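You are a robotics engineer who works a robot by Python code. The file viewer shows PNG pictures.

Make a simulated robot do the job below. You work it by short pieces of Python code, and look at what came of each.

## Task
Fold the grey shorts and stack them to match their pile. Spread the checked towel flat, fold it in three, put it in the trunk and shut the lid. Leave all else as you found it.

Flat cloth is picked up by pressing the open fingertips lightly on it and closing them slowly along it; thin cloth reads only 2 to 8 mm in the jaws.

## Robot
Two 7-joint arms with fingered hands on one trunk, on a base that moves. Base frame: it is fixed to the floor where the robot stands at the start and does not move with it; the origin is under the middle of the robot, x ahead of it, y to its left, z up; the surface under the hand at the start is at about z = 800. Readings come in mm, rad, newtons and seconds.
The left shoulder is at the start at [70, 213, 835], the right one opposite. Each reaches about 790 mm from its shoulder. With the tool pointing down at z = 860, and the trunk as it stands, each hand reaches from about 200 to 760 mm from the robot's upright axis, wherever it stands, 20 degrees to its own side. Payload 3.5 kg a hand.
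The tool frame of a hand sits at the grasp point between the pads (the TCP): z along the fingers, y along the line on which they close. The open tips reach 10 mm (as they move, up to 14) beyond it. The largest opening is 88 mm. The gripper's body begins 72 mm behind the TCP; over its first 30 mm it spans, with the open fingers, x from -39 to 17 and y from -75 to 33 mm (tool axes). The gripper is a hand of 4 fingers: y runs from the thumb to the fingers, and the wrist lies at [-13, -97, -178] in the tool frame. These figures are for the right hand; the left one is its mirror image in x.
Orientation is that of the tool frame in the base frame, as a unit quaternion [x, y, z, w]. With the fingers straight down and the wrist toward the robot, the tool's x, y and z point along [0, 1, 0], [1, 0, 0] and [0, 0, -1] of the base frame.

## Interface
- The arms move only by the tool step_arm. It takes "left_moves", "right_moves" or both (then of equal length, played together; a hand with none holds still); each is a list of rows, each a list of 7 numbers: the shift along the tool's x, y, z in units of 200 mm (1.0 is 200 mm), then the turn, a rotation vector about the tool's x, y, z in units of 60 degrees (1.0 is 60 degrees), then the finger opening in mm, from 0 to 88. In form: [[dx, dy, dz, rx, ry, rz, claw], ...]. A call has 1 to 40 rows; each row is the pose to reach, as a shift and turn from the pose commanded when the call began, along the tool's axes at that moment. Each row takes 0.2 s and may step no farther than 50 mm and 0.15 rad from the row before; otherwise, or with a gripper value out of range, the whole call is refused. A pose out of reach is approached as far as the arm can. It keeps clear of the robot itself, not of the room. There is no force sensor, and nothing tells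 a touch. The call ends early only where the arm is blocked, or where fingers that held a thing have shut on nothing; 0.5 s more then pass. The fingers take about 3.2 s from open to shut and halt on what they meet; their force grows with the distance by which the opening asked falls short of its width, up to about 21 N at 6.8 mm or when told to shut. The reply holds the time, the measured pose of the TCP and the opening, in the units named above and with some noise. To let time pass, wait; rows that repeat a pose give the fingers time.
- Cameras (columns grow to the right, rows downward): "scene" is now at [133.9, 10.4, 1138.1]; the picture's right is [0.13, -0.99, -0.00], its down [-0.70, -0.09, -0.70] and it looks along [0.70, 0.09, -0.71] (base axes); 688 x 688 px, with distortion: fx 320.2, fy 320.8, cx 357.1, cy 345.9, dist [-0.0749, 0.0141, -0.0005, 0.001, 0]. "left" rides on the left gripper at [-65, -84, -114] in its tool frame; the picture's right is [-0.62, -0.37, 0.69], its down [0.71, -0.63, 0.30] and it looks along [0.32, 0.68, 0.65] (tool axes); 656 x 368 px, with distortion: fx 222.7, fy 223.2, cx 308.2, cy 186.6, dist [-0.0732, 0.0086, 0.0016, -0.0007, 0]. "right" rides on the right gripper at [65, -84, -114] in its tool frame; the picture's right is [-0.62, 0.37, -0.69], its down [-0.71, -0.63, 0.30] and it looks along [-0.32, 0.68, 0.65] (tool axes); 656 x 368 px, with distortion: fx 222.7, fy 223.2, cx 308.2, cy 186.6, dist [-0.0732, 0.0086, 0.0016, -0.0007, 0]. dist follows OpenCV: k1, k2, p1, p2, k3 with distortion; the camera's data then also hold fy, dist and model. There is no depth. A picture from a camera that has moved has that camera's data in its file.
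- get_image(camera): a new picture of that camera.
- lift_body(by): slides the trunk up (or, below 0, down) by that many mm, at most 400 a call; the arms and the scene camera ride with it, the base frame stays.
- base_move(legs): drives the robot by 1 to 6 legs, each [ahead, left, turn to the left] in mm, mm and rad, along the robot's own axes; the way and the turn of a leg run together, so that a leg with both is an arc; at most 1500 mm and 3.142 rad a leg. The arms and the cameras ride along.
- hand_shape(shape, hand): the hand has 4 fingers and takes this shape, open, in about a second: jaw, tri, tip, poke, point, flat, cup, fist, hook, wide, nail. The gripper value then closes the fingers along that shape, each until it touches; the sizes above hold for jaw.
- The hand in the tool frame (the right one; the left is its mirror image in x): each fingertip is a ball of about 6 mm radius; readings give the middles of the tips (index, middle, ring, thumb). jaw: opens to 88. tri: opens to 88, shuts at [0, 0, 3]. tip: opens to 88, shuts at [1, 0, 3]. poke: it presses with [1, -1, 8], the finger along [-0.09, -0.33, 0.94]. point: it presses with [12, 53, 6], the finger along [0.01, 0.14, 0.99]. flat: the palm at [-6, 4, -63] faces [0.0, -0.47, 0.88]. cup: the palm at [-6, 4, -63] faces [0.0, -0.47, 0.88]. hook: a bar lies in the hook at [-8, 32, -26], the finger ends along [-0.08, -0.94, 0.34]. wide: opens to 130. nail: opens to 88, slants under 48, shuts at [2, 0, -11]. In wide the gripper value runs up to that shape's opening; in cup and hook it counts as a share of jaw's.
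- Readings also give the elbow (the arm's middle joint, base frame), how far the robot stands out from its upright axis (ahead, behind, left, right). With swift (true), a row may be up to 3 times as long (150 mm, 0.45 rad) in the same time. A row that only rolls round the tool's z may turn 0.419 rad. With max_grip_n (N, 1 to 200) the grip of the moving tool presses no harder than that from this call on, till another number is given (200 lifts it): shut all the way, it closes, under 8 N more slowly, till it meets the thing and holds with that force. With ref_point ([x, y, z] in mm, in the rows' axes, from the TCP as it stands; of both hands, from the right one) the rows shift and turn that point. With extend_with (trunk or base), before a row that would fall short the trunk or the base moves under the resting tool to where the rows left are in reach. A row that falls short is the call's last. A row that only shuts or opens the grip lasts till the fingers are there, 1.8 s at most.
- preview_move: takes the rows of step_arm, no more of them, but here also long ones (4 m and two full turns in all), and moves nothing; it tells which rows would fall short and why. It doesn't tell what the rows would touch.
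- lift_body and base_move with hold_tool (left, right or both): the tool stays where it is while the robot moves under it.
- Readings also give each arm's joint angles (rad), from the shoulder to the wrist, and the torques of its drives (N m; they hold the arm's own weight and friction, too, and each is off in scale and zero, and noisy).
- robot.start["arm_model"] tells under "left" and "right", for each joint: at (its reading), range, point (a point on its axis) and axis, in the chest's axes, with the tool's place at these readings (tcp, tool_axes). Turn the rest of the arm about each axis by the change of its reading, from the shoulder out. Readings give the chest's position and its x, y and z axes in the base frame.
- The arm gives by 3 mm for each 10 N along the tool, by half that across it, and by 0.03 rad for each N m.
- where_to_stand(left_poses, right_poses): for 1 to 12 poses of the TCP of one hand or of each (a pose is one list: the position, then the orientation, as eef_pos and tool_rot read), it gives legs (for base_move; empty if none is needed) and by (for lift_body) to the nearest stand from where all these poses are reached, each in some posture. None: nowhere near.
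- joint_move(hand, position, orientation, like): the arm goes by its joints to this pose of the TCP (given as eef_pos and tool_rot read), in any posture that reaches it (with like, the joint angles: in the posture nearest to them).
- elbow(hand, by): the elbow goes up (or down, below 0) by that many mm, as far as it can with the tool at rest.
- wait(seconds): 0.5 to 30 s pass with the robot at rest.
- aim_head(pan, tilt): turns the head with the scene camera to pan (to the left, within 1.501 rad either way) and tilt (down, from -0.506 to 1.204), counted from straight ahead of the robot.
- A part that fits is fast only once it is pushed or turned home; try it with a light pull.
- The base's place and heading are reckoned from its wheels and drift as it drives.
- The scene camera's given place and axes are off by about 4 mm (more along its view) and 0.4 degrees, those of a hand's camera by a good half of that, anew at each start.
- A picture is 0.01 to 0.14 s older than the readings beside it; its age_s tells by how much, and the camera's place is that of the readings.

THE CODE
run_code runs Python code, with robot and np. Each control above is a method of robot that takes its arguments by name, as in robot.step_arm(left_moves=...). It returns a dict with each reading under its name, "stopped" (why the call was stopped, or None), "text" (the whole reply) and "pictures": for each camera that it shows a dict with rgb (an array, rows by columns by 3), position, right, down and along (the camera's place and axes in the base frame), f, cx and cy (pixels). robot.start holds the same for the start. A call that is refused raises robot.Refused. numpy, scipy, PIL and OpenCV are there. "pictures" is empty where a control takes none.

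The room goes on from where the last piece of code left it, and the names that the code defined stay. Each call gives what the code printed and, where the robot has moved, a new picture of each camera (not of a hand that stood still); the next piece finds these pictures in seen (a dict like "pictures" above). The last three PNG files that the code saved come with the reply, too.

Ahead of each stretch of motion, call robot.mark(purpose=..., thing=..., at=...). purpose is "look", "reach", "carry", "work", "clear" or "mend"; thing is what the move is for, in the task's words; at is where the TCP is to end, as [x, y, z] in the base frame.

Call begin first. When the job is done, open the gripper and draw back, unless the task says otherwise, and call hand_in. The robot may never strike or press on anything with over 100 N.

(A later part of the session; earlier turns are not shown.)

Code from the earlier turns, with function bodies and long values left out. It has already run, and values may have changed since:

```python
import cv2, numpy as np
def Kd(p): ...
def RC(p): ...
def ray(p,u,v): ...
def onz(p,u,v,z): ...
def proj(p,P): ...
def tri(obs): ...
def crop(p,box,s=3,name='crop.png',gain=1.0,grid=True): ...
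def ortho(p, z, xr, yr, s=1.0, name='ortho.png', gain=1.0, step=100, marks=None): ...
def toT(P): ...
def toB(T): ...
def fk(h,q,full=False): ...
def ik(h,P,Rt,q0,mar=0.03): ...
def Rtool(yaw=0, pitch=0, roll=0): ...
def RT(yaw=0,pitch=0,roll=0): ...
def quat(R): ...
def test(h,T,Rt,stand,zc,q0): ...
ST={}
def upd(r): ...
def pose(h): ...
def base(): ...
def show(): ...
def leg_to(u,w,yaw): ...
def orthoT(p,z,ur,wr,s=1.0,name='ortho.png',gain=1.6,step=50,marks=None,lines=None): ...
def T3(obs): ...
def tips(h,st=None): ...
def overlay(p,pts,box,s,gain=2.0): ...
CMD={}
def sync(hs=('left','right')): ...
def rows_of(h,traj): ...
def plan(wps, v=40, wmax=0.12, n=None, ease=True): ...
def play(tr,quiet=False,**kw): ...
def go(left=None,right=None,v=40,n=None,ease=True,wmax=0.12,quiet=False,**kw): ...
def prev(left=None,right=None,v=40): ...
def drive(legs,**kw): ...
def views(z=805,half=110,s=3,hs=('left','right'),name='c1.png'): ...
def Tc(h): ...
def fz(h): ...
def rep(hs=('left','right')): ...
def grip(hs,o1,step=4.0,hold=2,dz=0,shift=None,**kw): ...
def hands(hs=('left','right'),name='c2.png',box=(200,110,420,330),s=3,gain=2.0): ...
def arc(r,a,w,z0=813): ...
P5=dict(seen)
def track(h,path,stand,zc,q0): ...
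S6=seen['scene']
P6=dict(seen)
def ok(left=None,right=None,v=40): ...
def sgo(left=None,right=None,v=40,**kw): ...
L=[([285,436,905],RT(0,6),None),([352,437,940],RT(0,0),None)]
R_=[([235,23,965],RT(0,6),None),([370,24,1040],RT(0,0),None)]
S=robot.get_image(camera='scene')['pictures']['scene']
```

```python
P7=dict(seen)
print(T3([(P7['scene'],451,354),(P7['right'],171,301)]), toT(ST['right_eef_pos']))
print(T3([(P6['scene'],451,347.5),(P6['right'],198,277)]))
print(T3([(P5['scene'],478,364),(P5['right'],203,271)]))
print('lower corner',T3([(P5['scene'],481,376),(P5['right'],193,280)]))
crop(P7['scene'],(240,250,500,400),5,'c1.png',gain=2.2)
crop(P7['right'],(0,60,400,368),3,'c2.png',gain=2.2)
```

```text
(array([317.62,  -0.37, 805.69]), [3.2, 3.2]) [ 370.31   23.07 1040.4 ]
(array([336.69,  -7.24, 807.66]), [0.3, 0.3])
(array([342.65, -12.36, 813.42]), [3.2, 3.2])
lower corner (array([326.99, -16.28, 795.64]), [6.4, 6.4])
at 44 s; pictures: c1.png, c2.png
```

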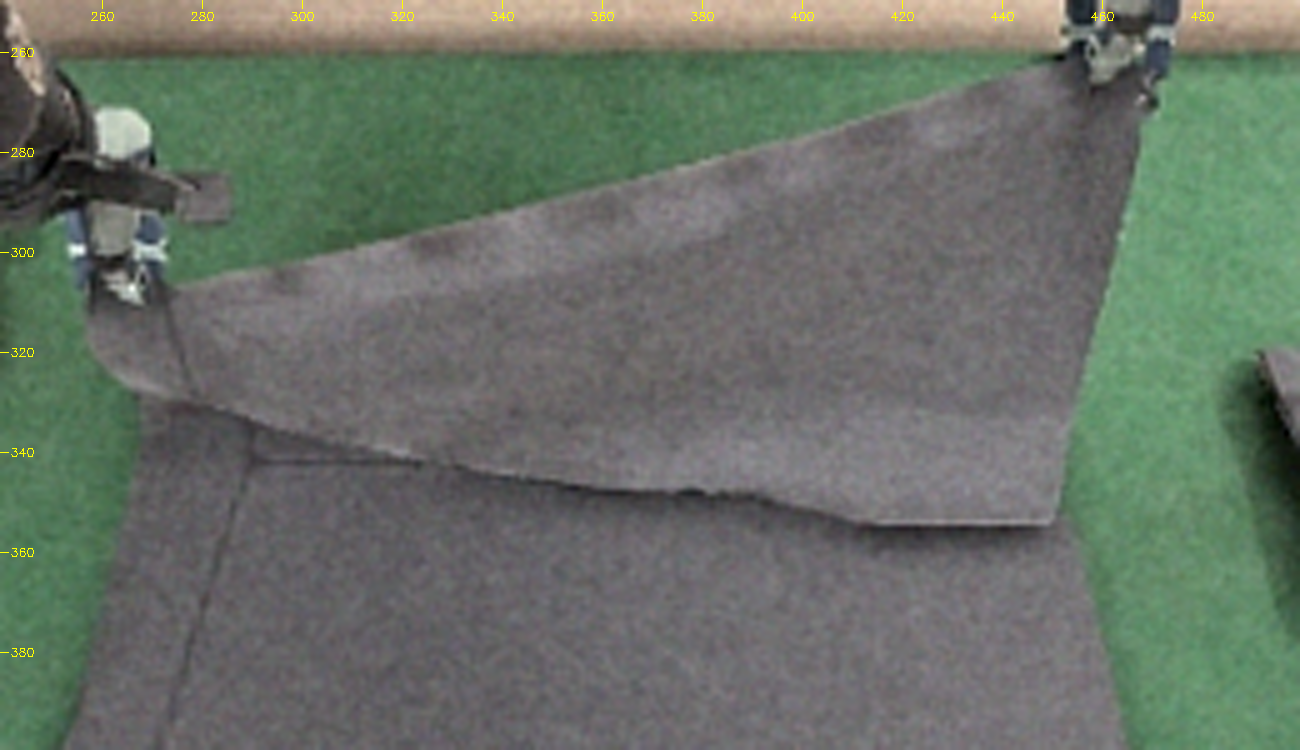

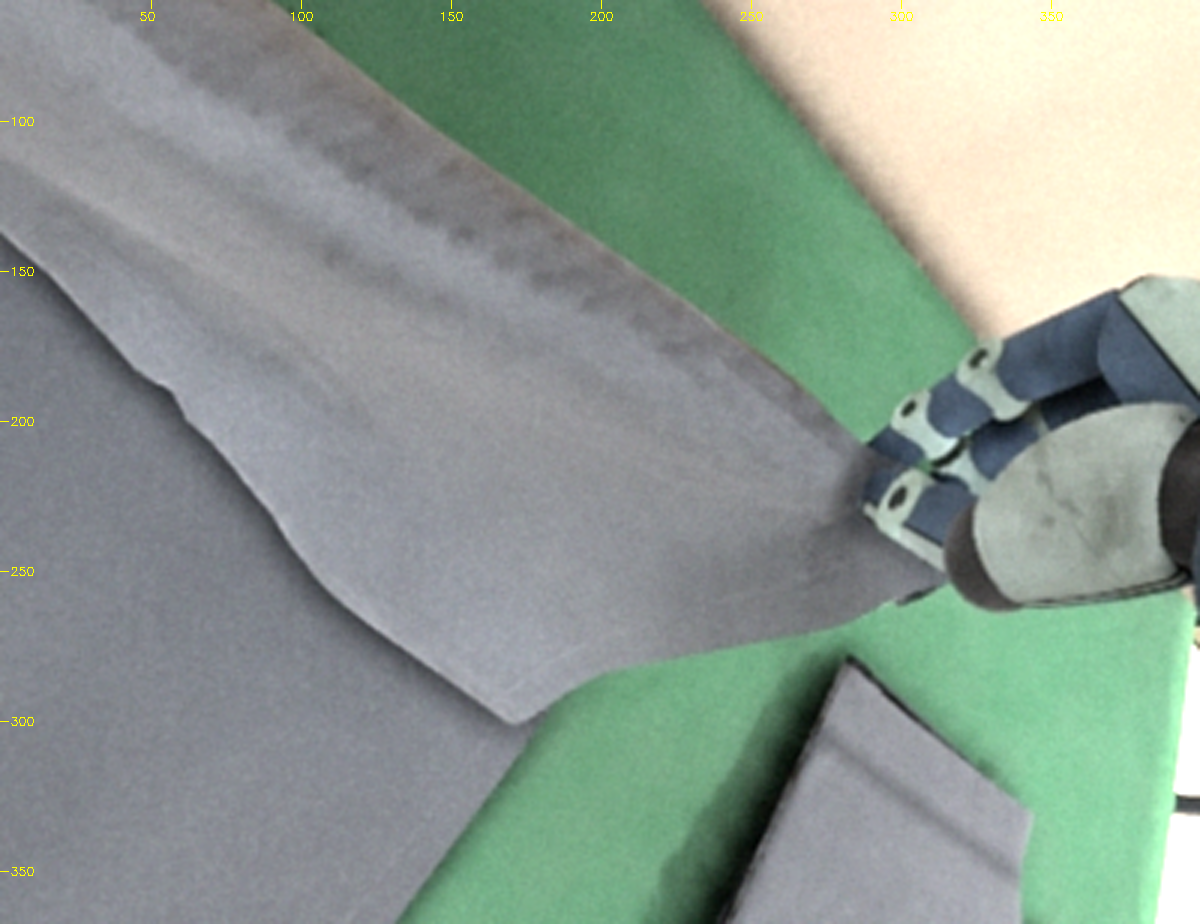

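```python
robot.mark(purpose='work',thing='grey shorts',at=toB([97,22,835]).tolist())
L=[([362,437,955],RT(),None),([345,437,948],RT(),None),([318,437,925],RT(0,2),None),([290,436,900],RT(0,5),None)]
R_=[([378,22,1072],RT(),None),([345,21,1058],RT(),None),([298,21,1018],RT(0,2),None),([245,21,970],RT(0,5),None)]
r=sgo(L,R_,v=20)
S=robot.get_image(camera='scene')['pictures']['scene']
orthoT(S,805,(-30,620),(-120,600),1.4,'o1.png',gain=2)
```

```text
left T [290.06 435.18 901.5 ] err [ 0.06 -0.82  1.5 ] rot 0.002 open 5.0 elb z 1283.0
right T [245.24  19.24 971.1 ] err [ 0.24 -1.76  1.1 ] rot 0.008 open 2.2 elb z 1263.2
at 48 s; pictures: scene, right, left, o1.png
```

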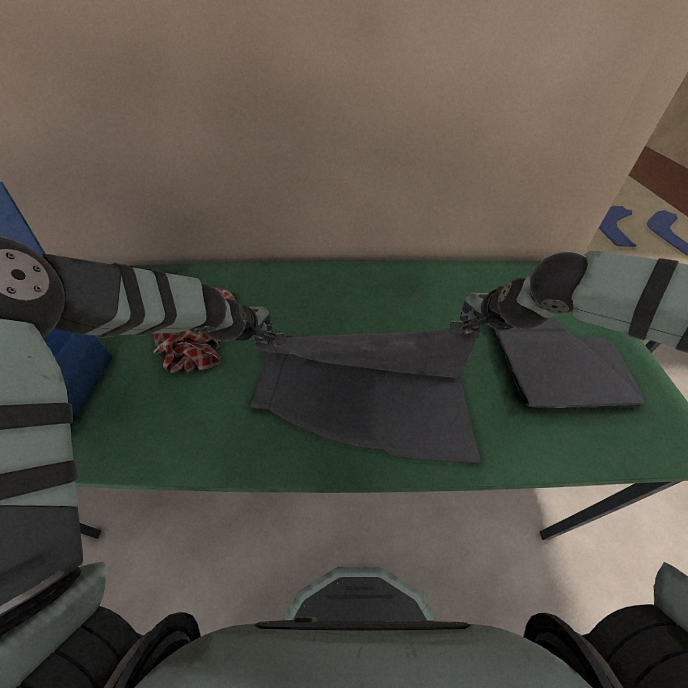

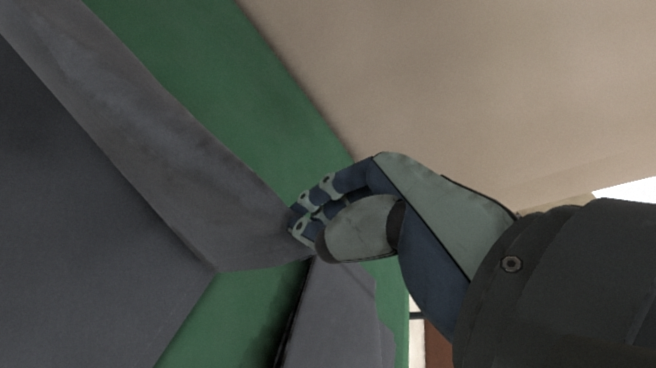

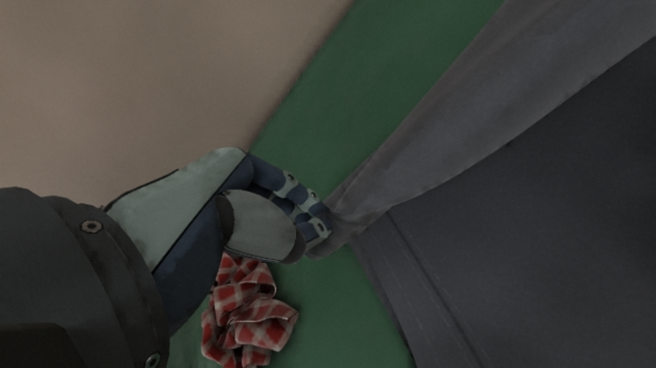

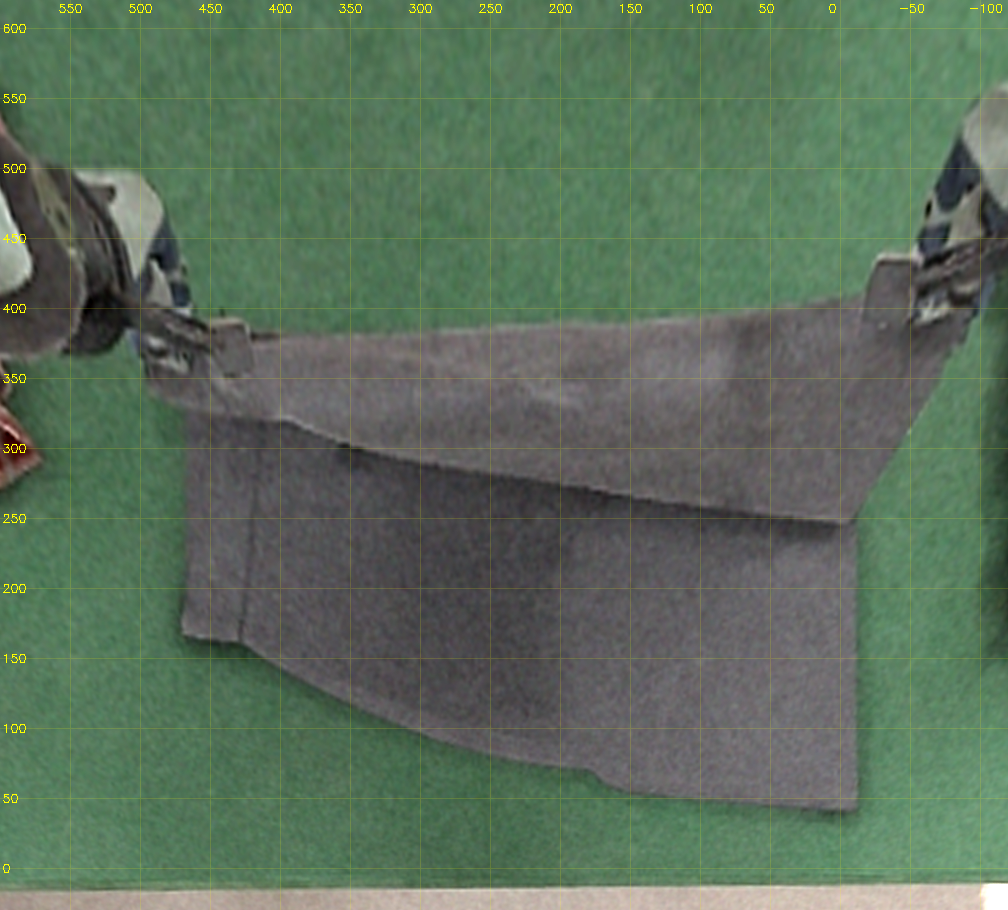

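```python
L=[([255,436,868],RT(0,8),None),([222,436,840],RT(0,10),None)]
R_=[([172,21,905],RT(0,8),None),([104,21,846],RT(0,10),None)]
r=sgo(L,R_,v=24)
S=robot.get_image(camera='scene')['pictures']['scene']
orthoT(S,808,(-30,450),(-120,600),1.7,'o1.png',gain=2)
```

```text
left T [221.98 434.53 840.4 ] err [-0.02 -1.47  0.4 ] rot 0.004 open 5.0 elb z 1262.9
right T [103.92  18.48 847.1 ] err [-0.08 -2.52  1.1 ] rot 0.004 open 2.2 elb z 1198.0
at 50 s; pictures: scene, right, left, o1.png
```

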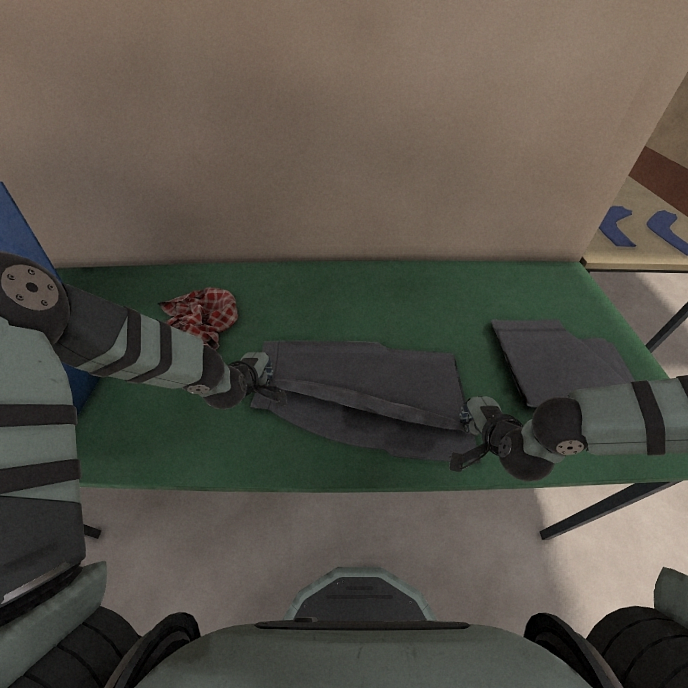

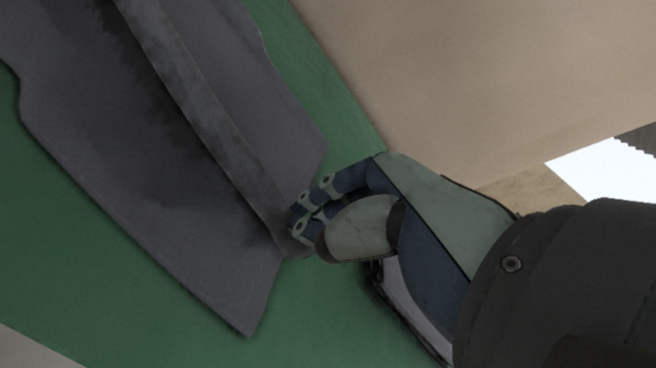

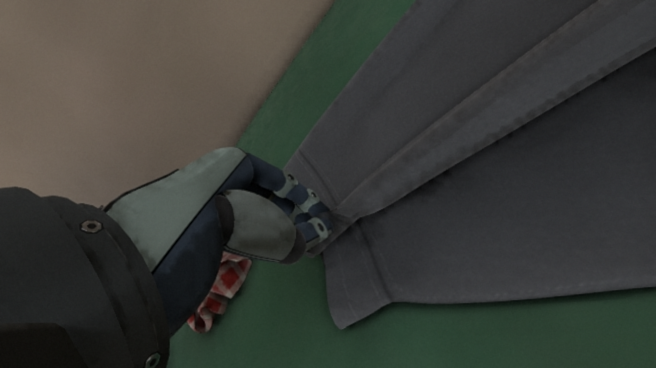

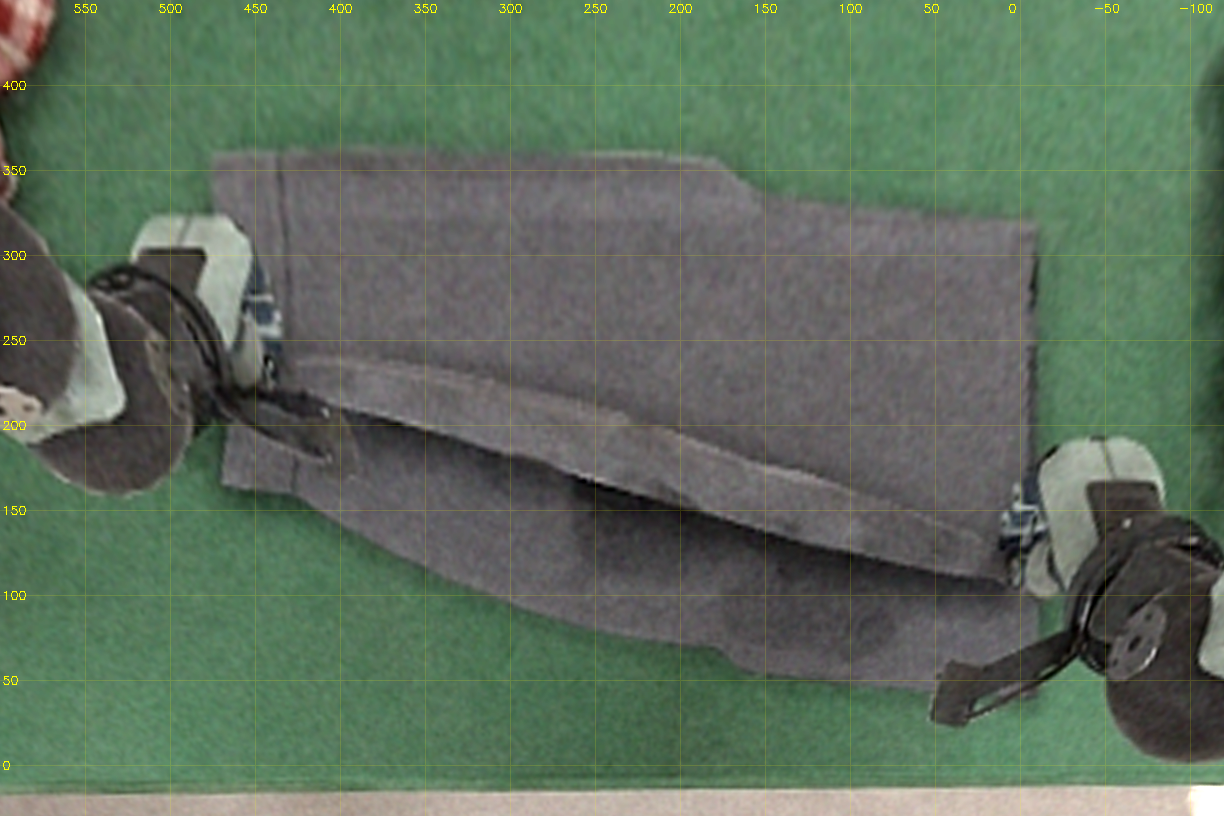

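```python
robot.mark(purpose='clear',thing='grey shorts',at=toB([80,21,832]).tolist())
go(left=[([213,436,830],RT(0,3),0),([197,436,830],RT(0,0),28)],right=[([94,21,831],RT(0,3),0),([78,21,831],RT(0,0),28)],v=8)
S=robot.get_image(camera='scene')['pictures']['scene']
orthoT(S,808,(-30,450),(-120,600),1.7,'o1.png',gain=2)
```

```text
left T [197.6  435.04 831.  ] err [ 0.6  -0.96  1.  ] rot 0.003 open 25.5 elb z 1269.9
right T [ 78.83  18.07 832.  ] err [ 0.83 -2.93  1.  ] rot 0.002 open 25.5 elb z 1205.0
at 52 s; pictures: scene, right, left, o1.png
```

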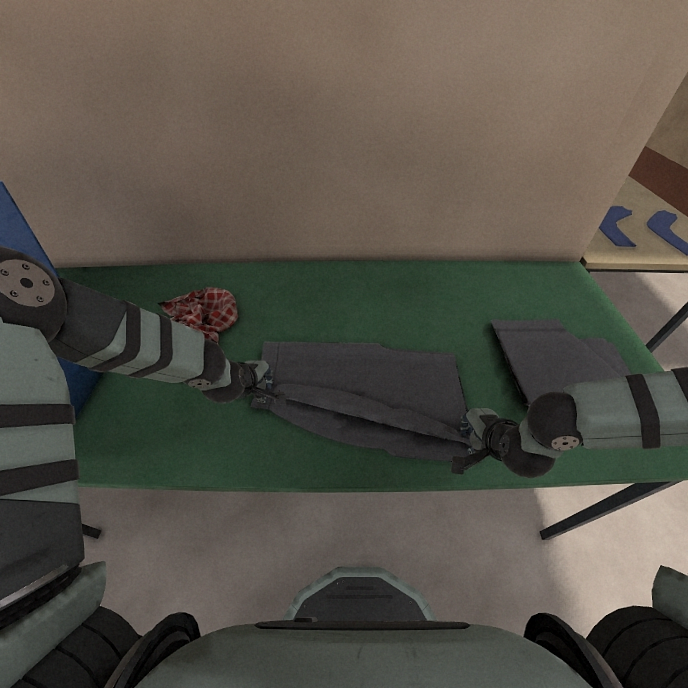

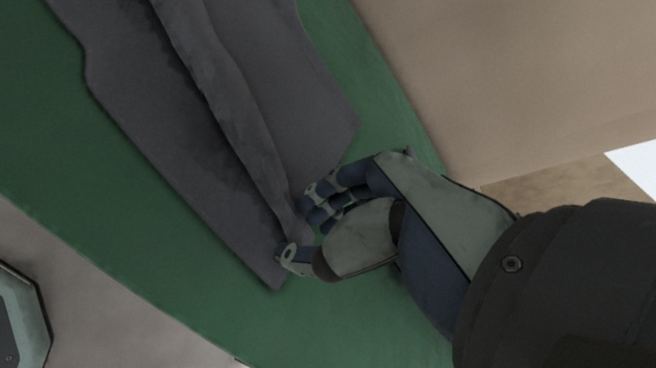

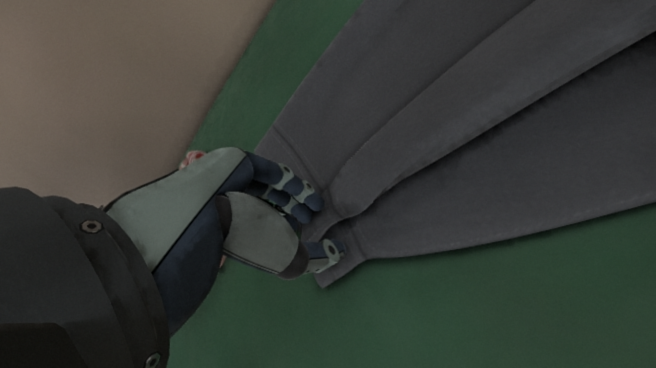

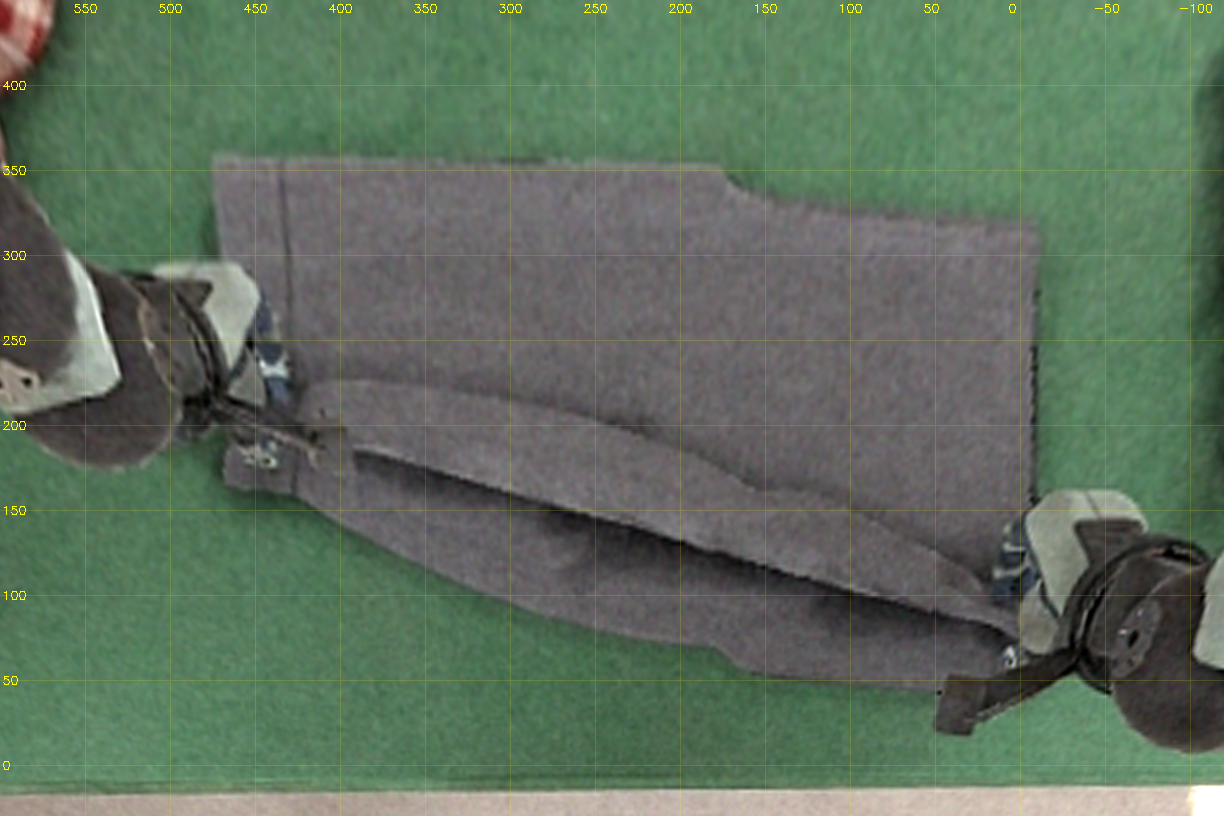

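```python
go(left=[([140,432,827],None,55)],right=[([20,24,827],None,55)],v=10)
S=robot.get_image(camera='scene')['pictures']['scene']
orthoT(S,808,(-30,450),(-120,600),1.7,'o1.png',gain=2)
```

```text
left T [153.87 432.57 829.1 ] err [13.87  0.57  2.1 ] rot 0.004 open 46.2 elb z 1279.1
right T [ 45.6   20.05 829.1 ] err [25.6  -3.95  2.1 ] rot 0.002 open 46.5 elb z 1182.2
t: 53.7
left_eef_pos: [663.1, 204.1, 829.1]
left_tool_rot: [0.826, 0.564, 0.002, 0.0]
left_opening: 46.2
left_shape: jaw
left_fingertips: [[-5.2, 29.9, 2.9], [10.0, 30.3, 3.2], [23.2, 30.8, 0.2], [-0.3, -30.7, 3.0]]
left_joint angles: [2.241, 0.314, 0.262, 2.135, 0.314, 0.524, -0.15]
left_joint torques: [11.19, -1.72, 2.02, -2.21, -0.15, 0.49, 0.04]
left_elbow: [536.9, 357.0, 1279.1]
right_eef_pos: [411.4, -140.2, 829.1]
right_tool_rot: [0.826, 0.564, 0.0, 0.0]
right_opening: 46.5
right_shape: jaw
right_fingertips: [[5.3, 28.3, 3.1], [-9.9, 30.5, 4.0], [-22.7, 30.5, 0.5], [0.0, -31.1, 2.4]]
right_joint angles: [1.953, 0.885, 0.815, 2.519, 1.028, 0.857, -0.12]
right_joint torques: [7.91, -2.99, 3.8, 0.93, -0.31, 0.59, -0.06]
right_elbow: [232.2, -301.1, 1182.2]
right hand out of reach, approached as far as the arm can: row 5 (row 5: joint 4 at its end (1 is at the shoulder); short by 11.0 mm and 0.0 rad)
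left joints allow a turn about the tool's z of: [3.665, -4.014]
right joints allow a turn about the tool's z of: [0.0, 0.0]
trunk travel left (down, up): [-688.0, 152.0]
robot x, y, heading: [138.7, 195.8, -0.374]
stands out: [540.0, 260.0, 360.0, 500.0]
chest position: [143.4, 192.6, 1124.9]
chest axes: [[0.9307, -0.3658, -0.0028], [0.3658, 0.9307, 0.0002], [0.0025, -0.0012, 1.0]]
head pan, tilt: [0.0, 0.848]
at 54 s; pictures: scene, right, left, o1.png
```

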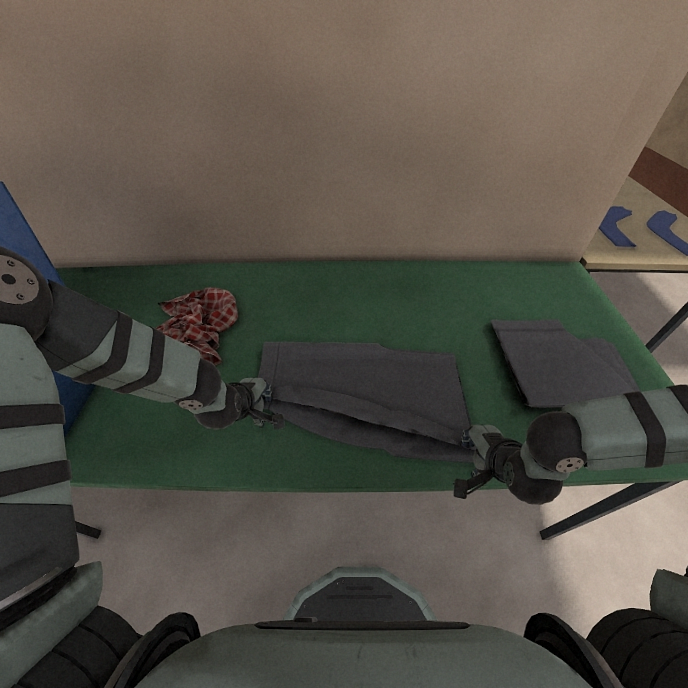

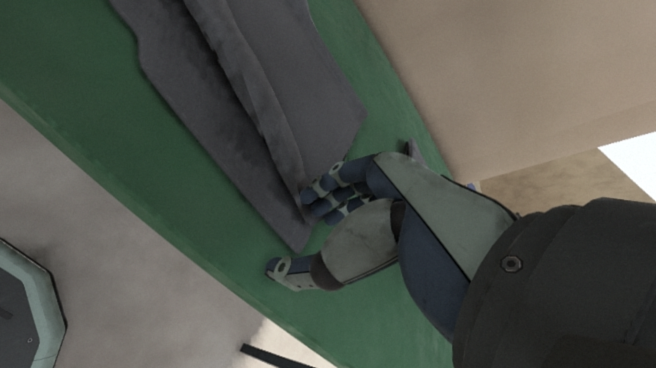

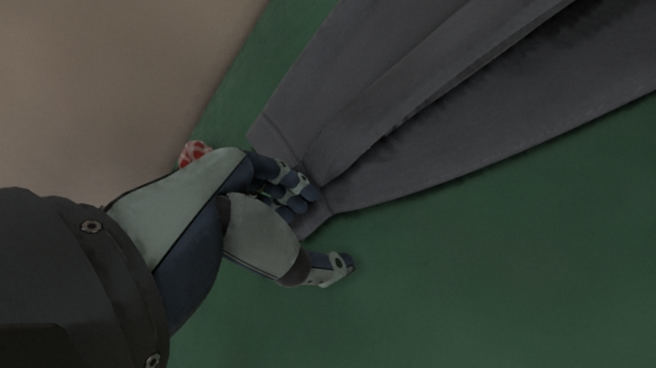

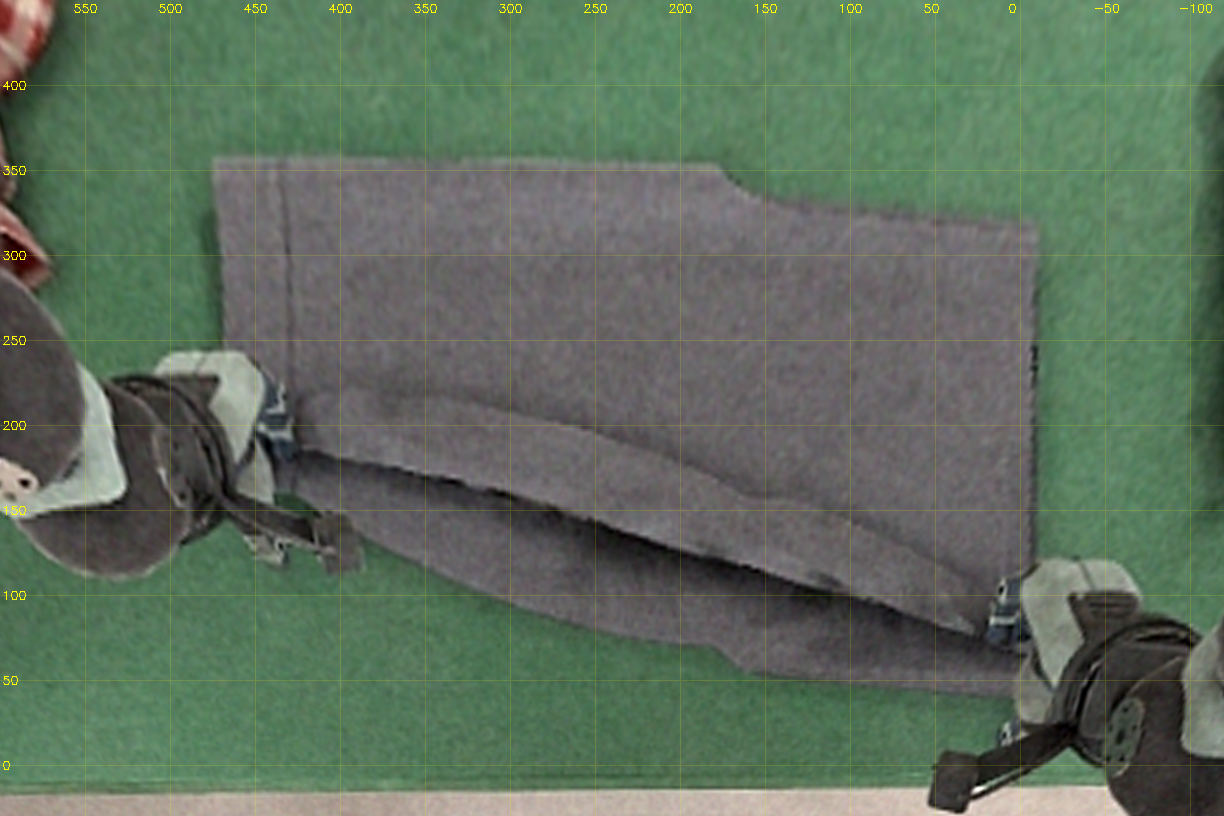

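```python
def snap(cams=('scene','left','right')):
    out={}
    for c in cams:
        r=robot.get_image(camera=c);out[c]=r['pictures'][c];upd(r)
    return out
P8=snap();show();sync()
print({h:CMD[h][2] for h in CMD})
for h in CMD: CMD[h][2]=ST[h+'_opening']
crop(P8['left'],(220,0,656,300),3,'c1.png',gain=2.4)
crop(P8['right'],(80,0,420,300),3.5,'c2.png',gain=2.2)
```

```text
t 53.7 base T [-331.13  232.97] yaw 0.0 chest z 1124.9
  left [153.87 432.57 829.1 ] open 46.2 elbow [ -19.52  528.69 1279.1 ] q [ 2.24  0.31  0.26  2.13  0.31  0.52 -0.15]
  right [ 45.6   20.05 829.1 ] open 46.5 elbow [ -62.3  -195.26 1182.2 ] q [ 1.95  0.89  0.81  2.52  1.03  0.86 -0.12]
{'left': np.float64(55.0), 'right': np.float64(55.0)}
at 54 s; pictures: c1.png, c2.png
```

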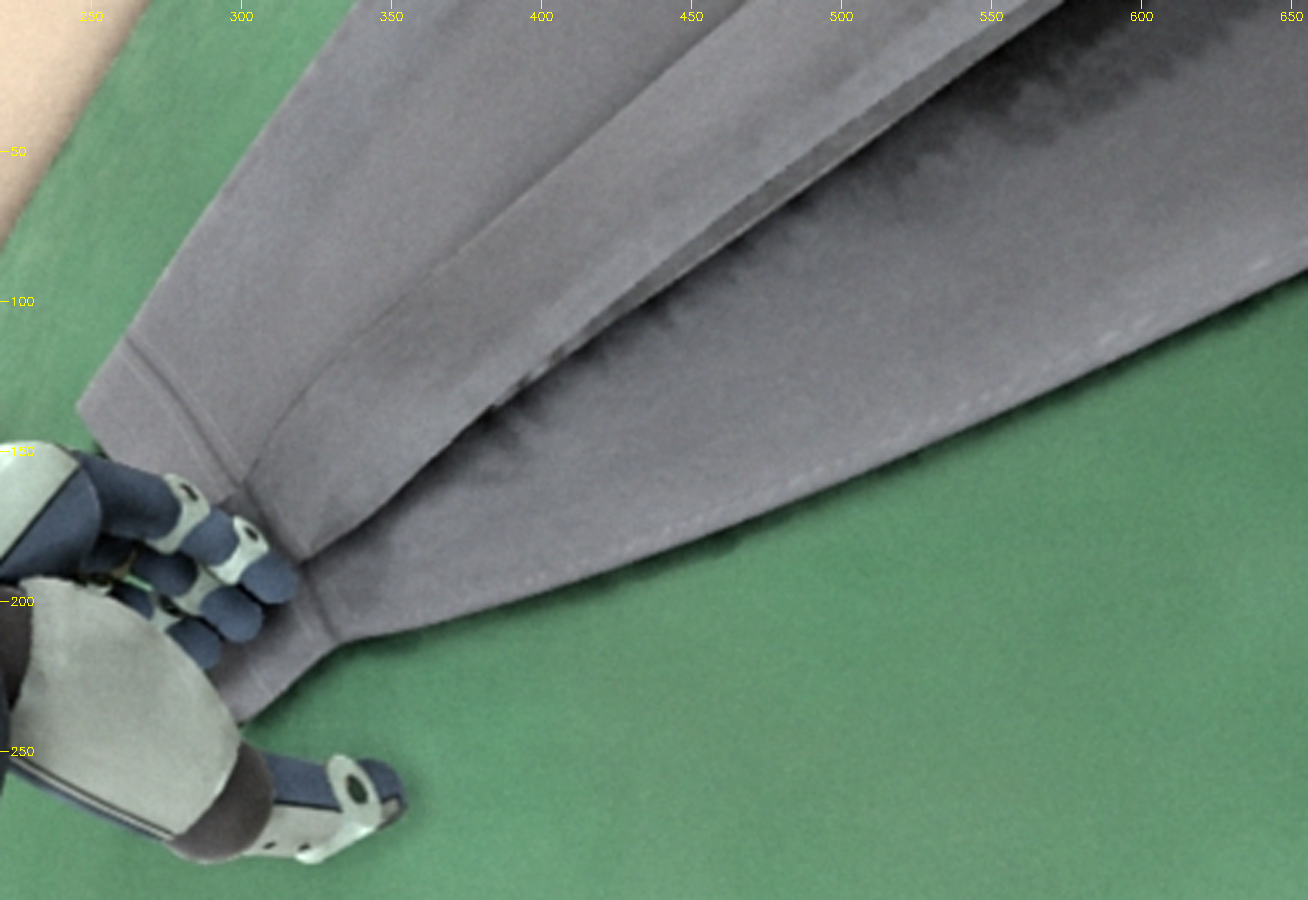

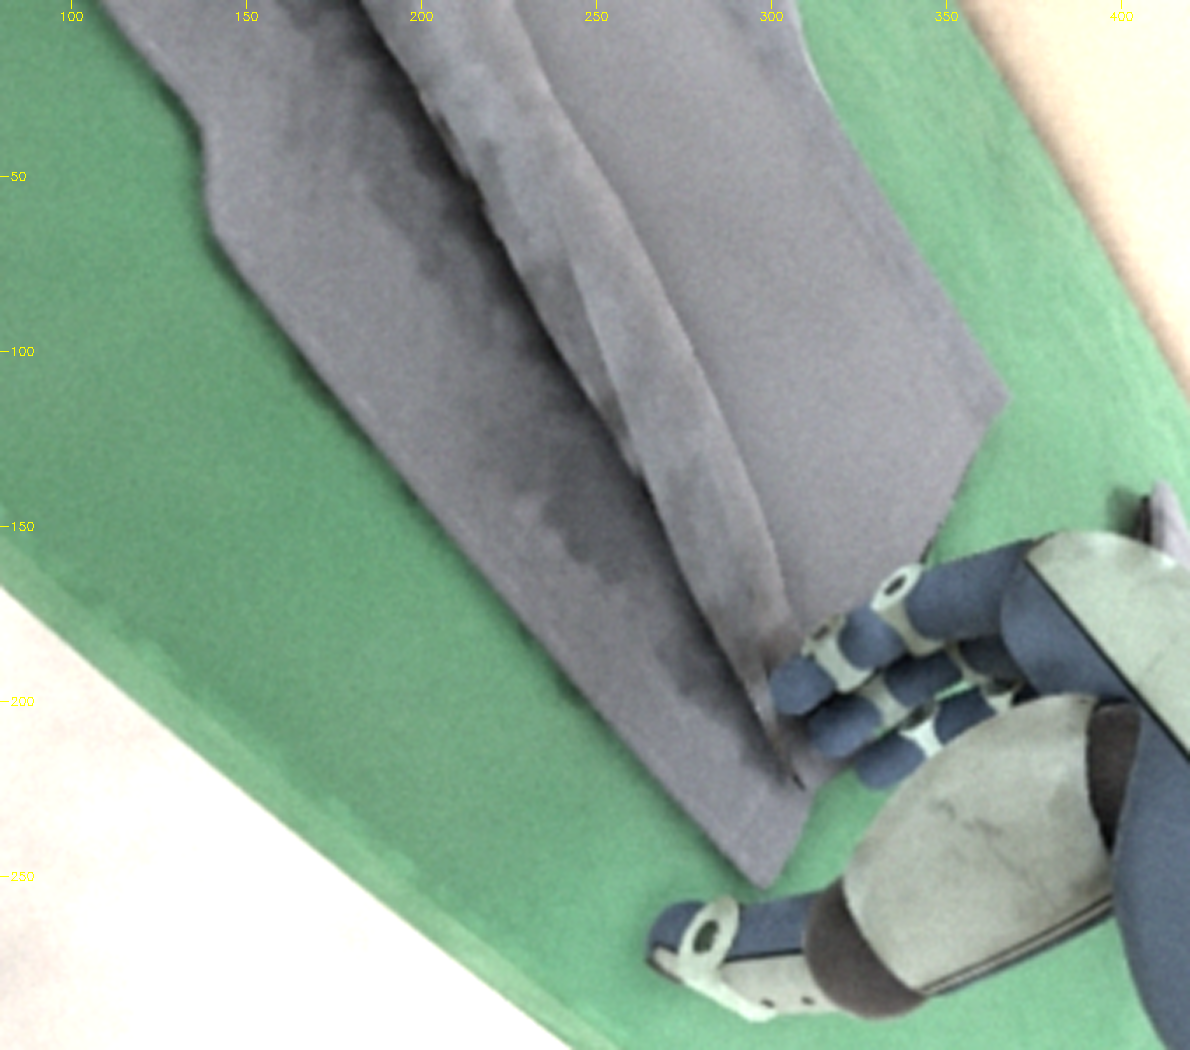

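```python
robot.mark(purpose='mend',thing='grey shorts',at=toB([205,315,823]).tolist())
Rb=RT(0,-12)
L=[([165,415,862],RT(0,-4),46),([203,330,866],Rb,46),([205,318,840],Rb,46),([205,318,823],Rb,46)]
R_=[([70,35,862],RT(0,-4),46),([143,108,866],Rb,46),([146,118,840],Rb,46),([146,118,823],Rb,46)]
r=sgo(L,R_,v=24);rep()
hands()
```

```text
left T [204.42 317.38 823.4 ] err [-0.58 -0.62  0.4 ] rot 0.003 open 46.2 elb z 1255.2
right T [146.22 118.06 822.9 ] err [ 0.22  0.06 -0.1 ] rot 0.005 open 46.2 elb z 1199.1
left cmd z 823.0 z 823.4 dz 0.4 tq [13.25  0.93  2.07 -3.04 -0.22  0.22 -0.03] open 46.2 tipz [2.6 3.8 0.1 3.2]
right cmd z 823.0 z 822.9 dz -0.1 tq [12.12 -0.35  4.75 -0.65 -0.19  0.26 -0.05] open 46.2 tipz [ 3.1  3.1 -0.5  2.8]
at 57 s; pictures: scene, right, left, c2.png
```

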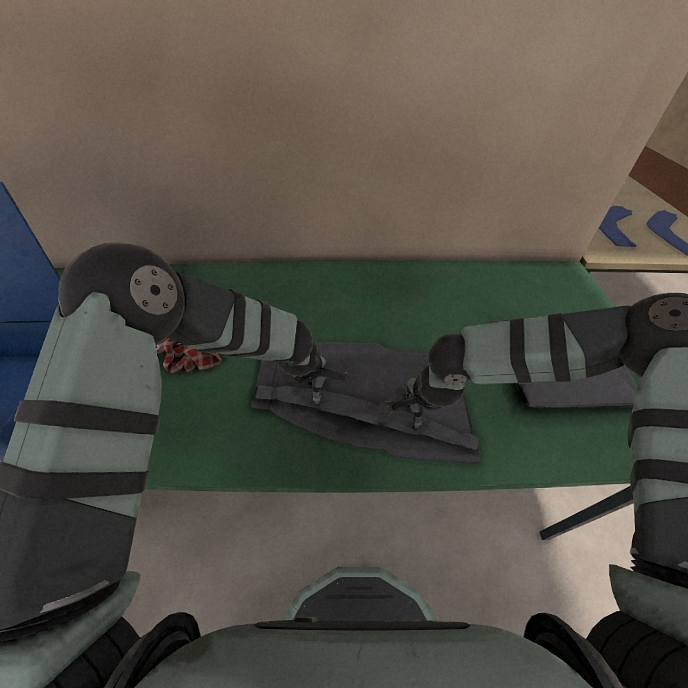

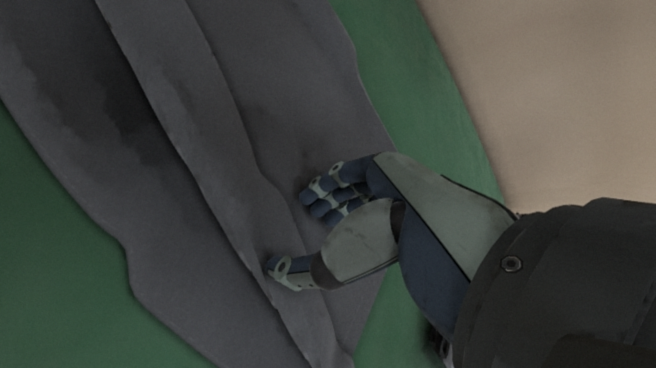

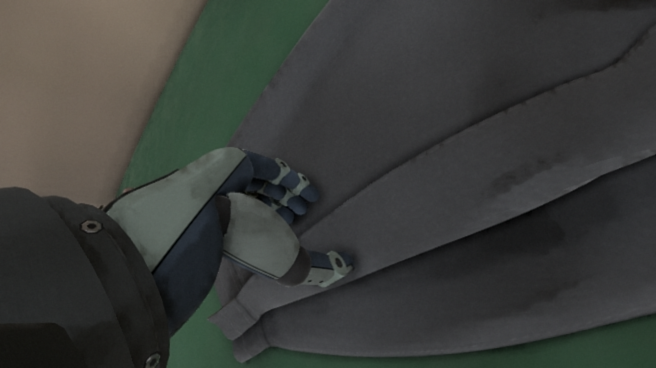

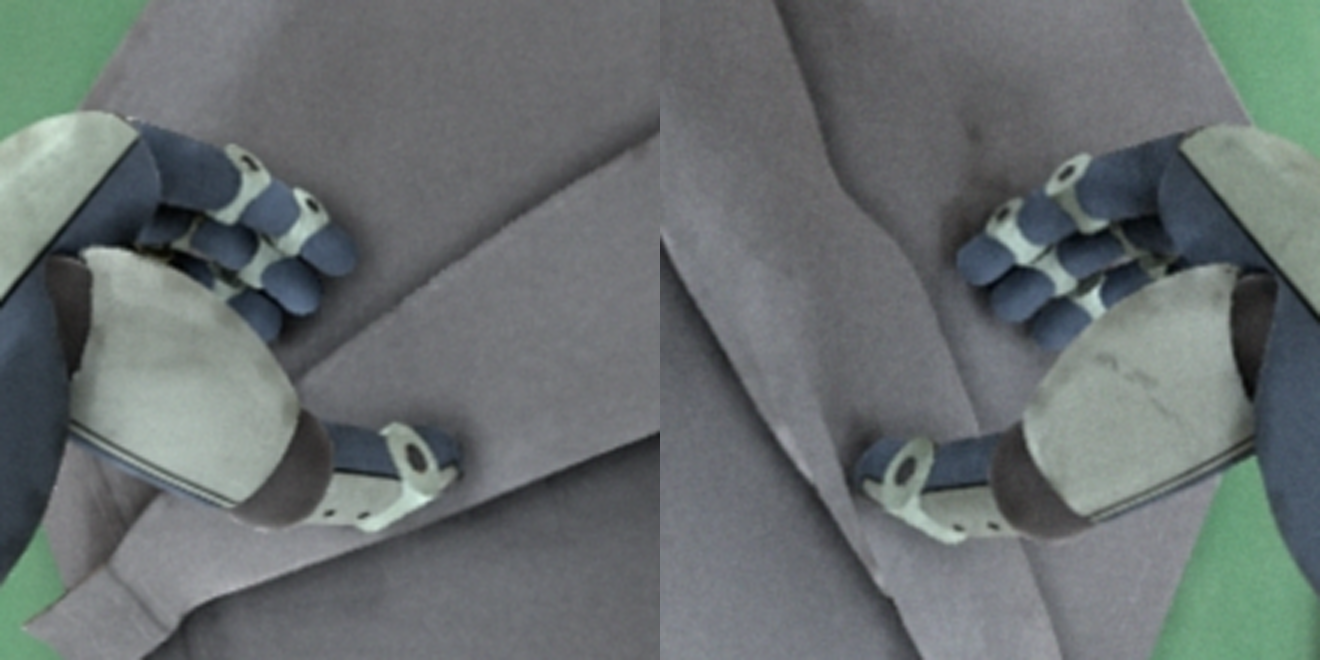

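```python
L=[([192,319,824.5],None,None),([135,330,824.5],None,None)]
R_=[([133,119,824],None,None),([76,130,824],None,None)]
r=sgo(L,R_,v=12);rep()
hands()
```

```text
left T [135.05 329.86 824.5 ] err [ 0.05 -0.14  0.  ] rot 0.002 open 46.2 elb z 1277.9
right T [ 76.11 129.93 823.7 ] err [ 0.11 -0.07 -0.3 ] rot 0.005 open 46.8 elb z 1206.0
left cmd z 824.5 z 824.5 dz 0.0 tq [11.91  0.86  1.95 -2.42  0.02  0.32  0.01] open 46.2 tipz [2.6 3.8 0.1 3.2]
right cmd z 824.0 z 823.7 dz -0.3 tq [10.54 -0.47  4.5   0.35 -0.09  0.19 -0.09] open 46.8 tipz [ 2.6  3.9 -0.5  2.8]
at 59 s; pictures: scene, right, left, c2.png
```

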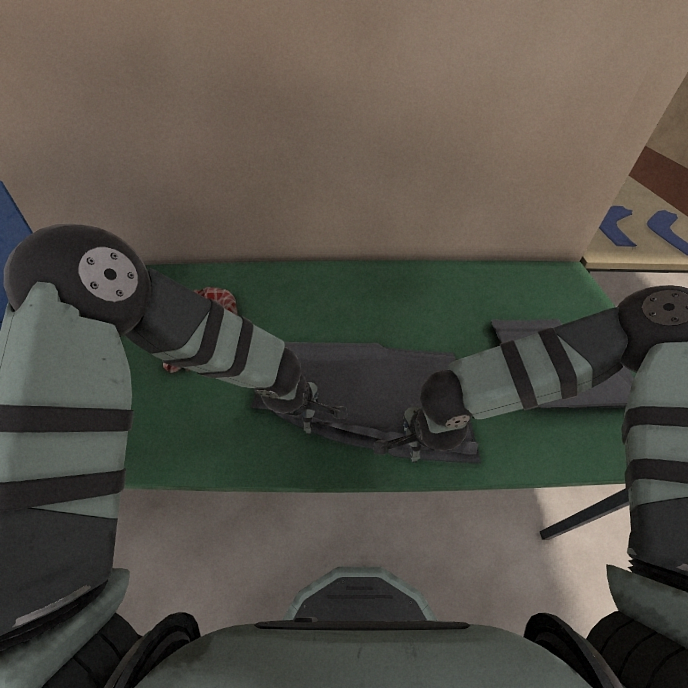

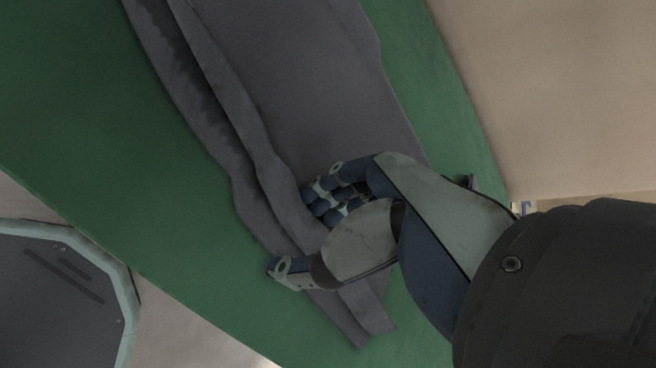

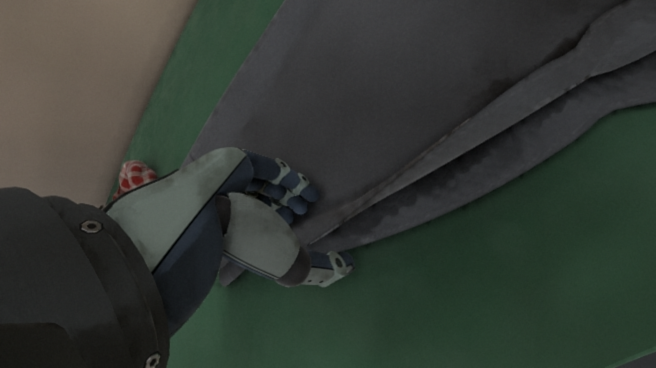

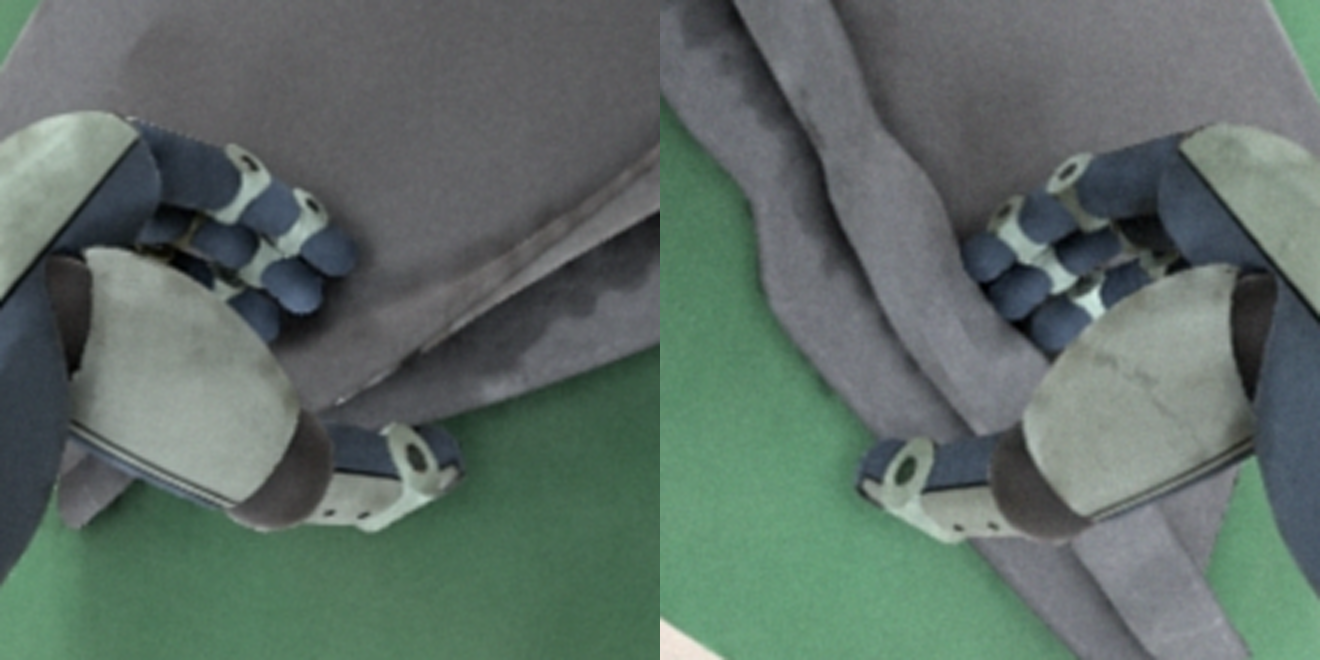

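```python
L=[([88,328,825.5],RT(0,-13),None),([76,332,836],RT(0,-14),None),([80,350,880],RT(0,-12),None)]
R_=[([27,134,826.5],RT(0,-15),None),([18,134,838],RT(0,-17),None),([40,120,885],RT(0,-15),None)]
r=sgo(L,R_,v=14)
S=robot.get_image(camera='scene')['pictures']['scene']
orthoT(S,808,(-30,450),(-120,600),1.7,'o1.png',gain=2)
```

```text
left T [ 79.83 350.6  880.4 ] err [-0.17  0.6   0.4 ] rot 0.007 open 46.2 elb z 1332.9
right T [ 39.44 120.46 885.1 ] err [-0.56  0.46  0.1 ] rot 0.006 open 46.5 elb z 1254.0
at 61 s; pictures: scene, right, left, o1.png
```

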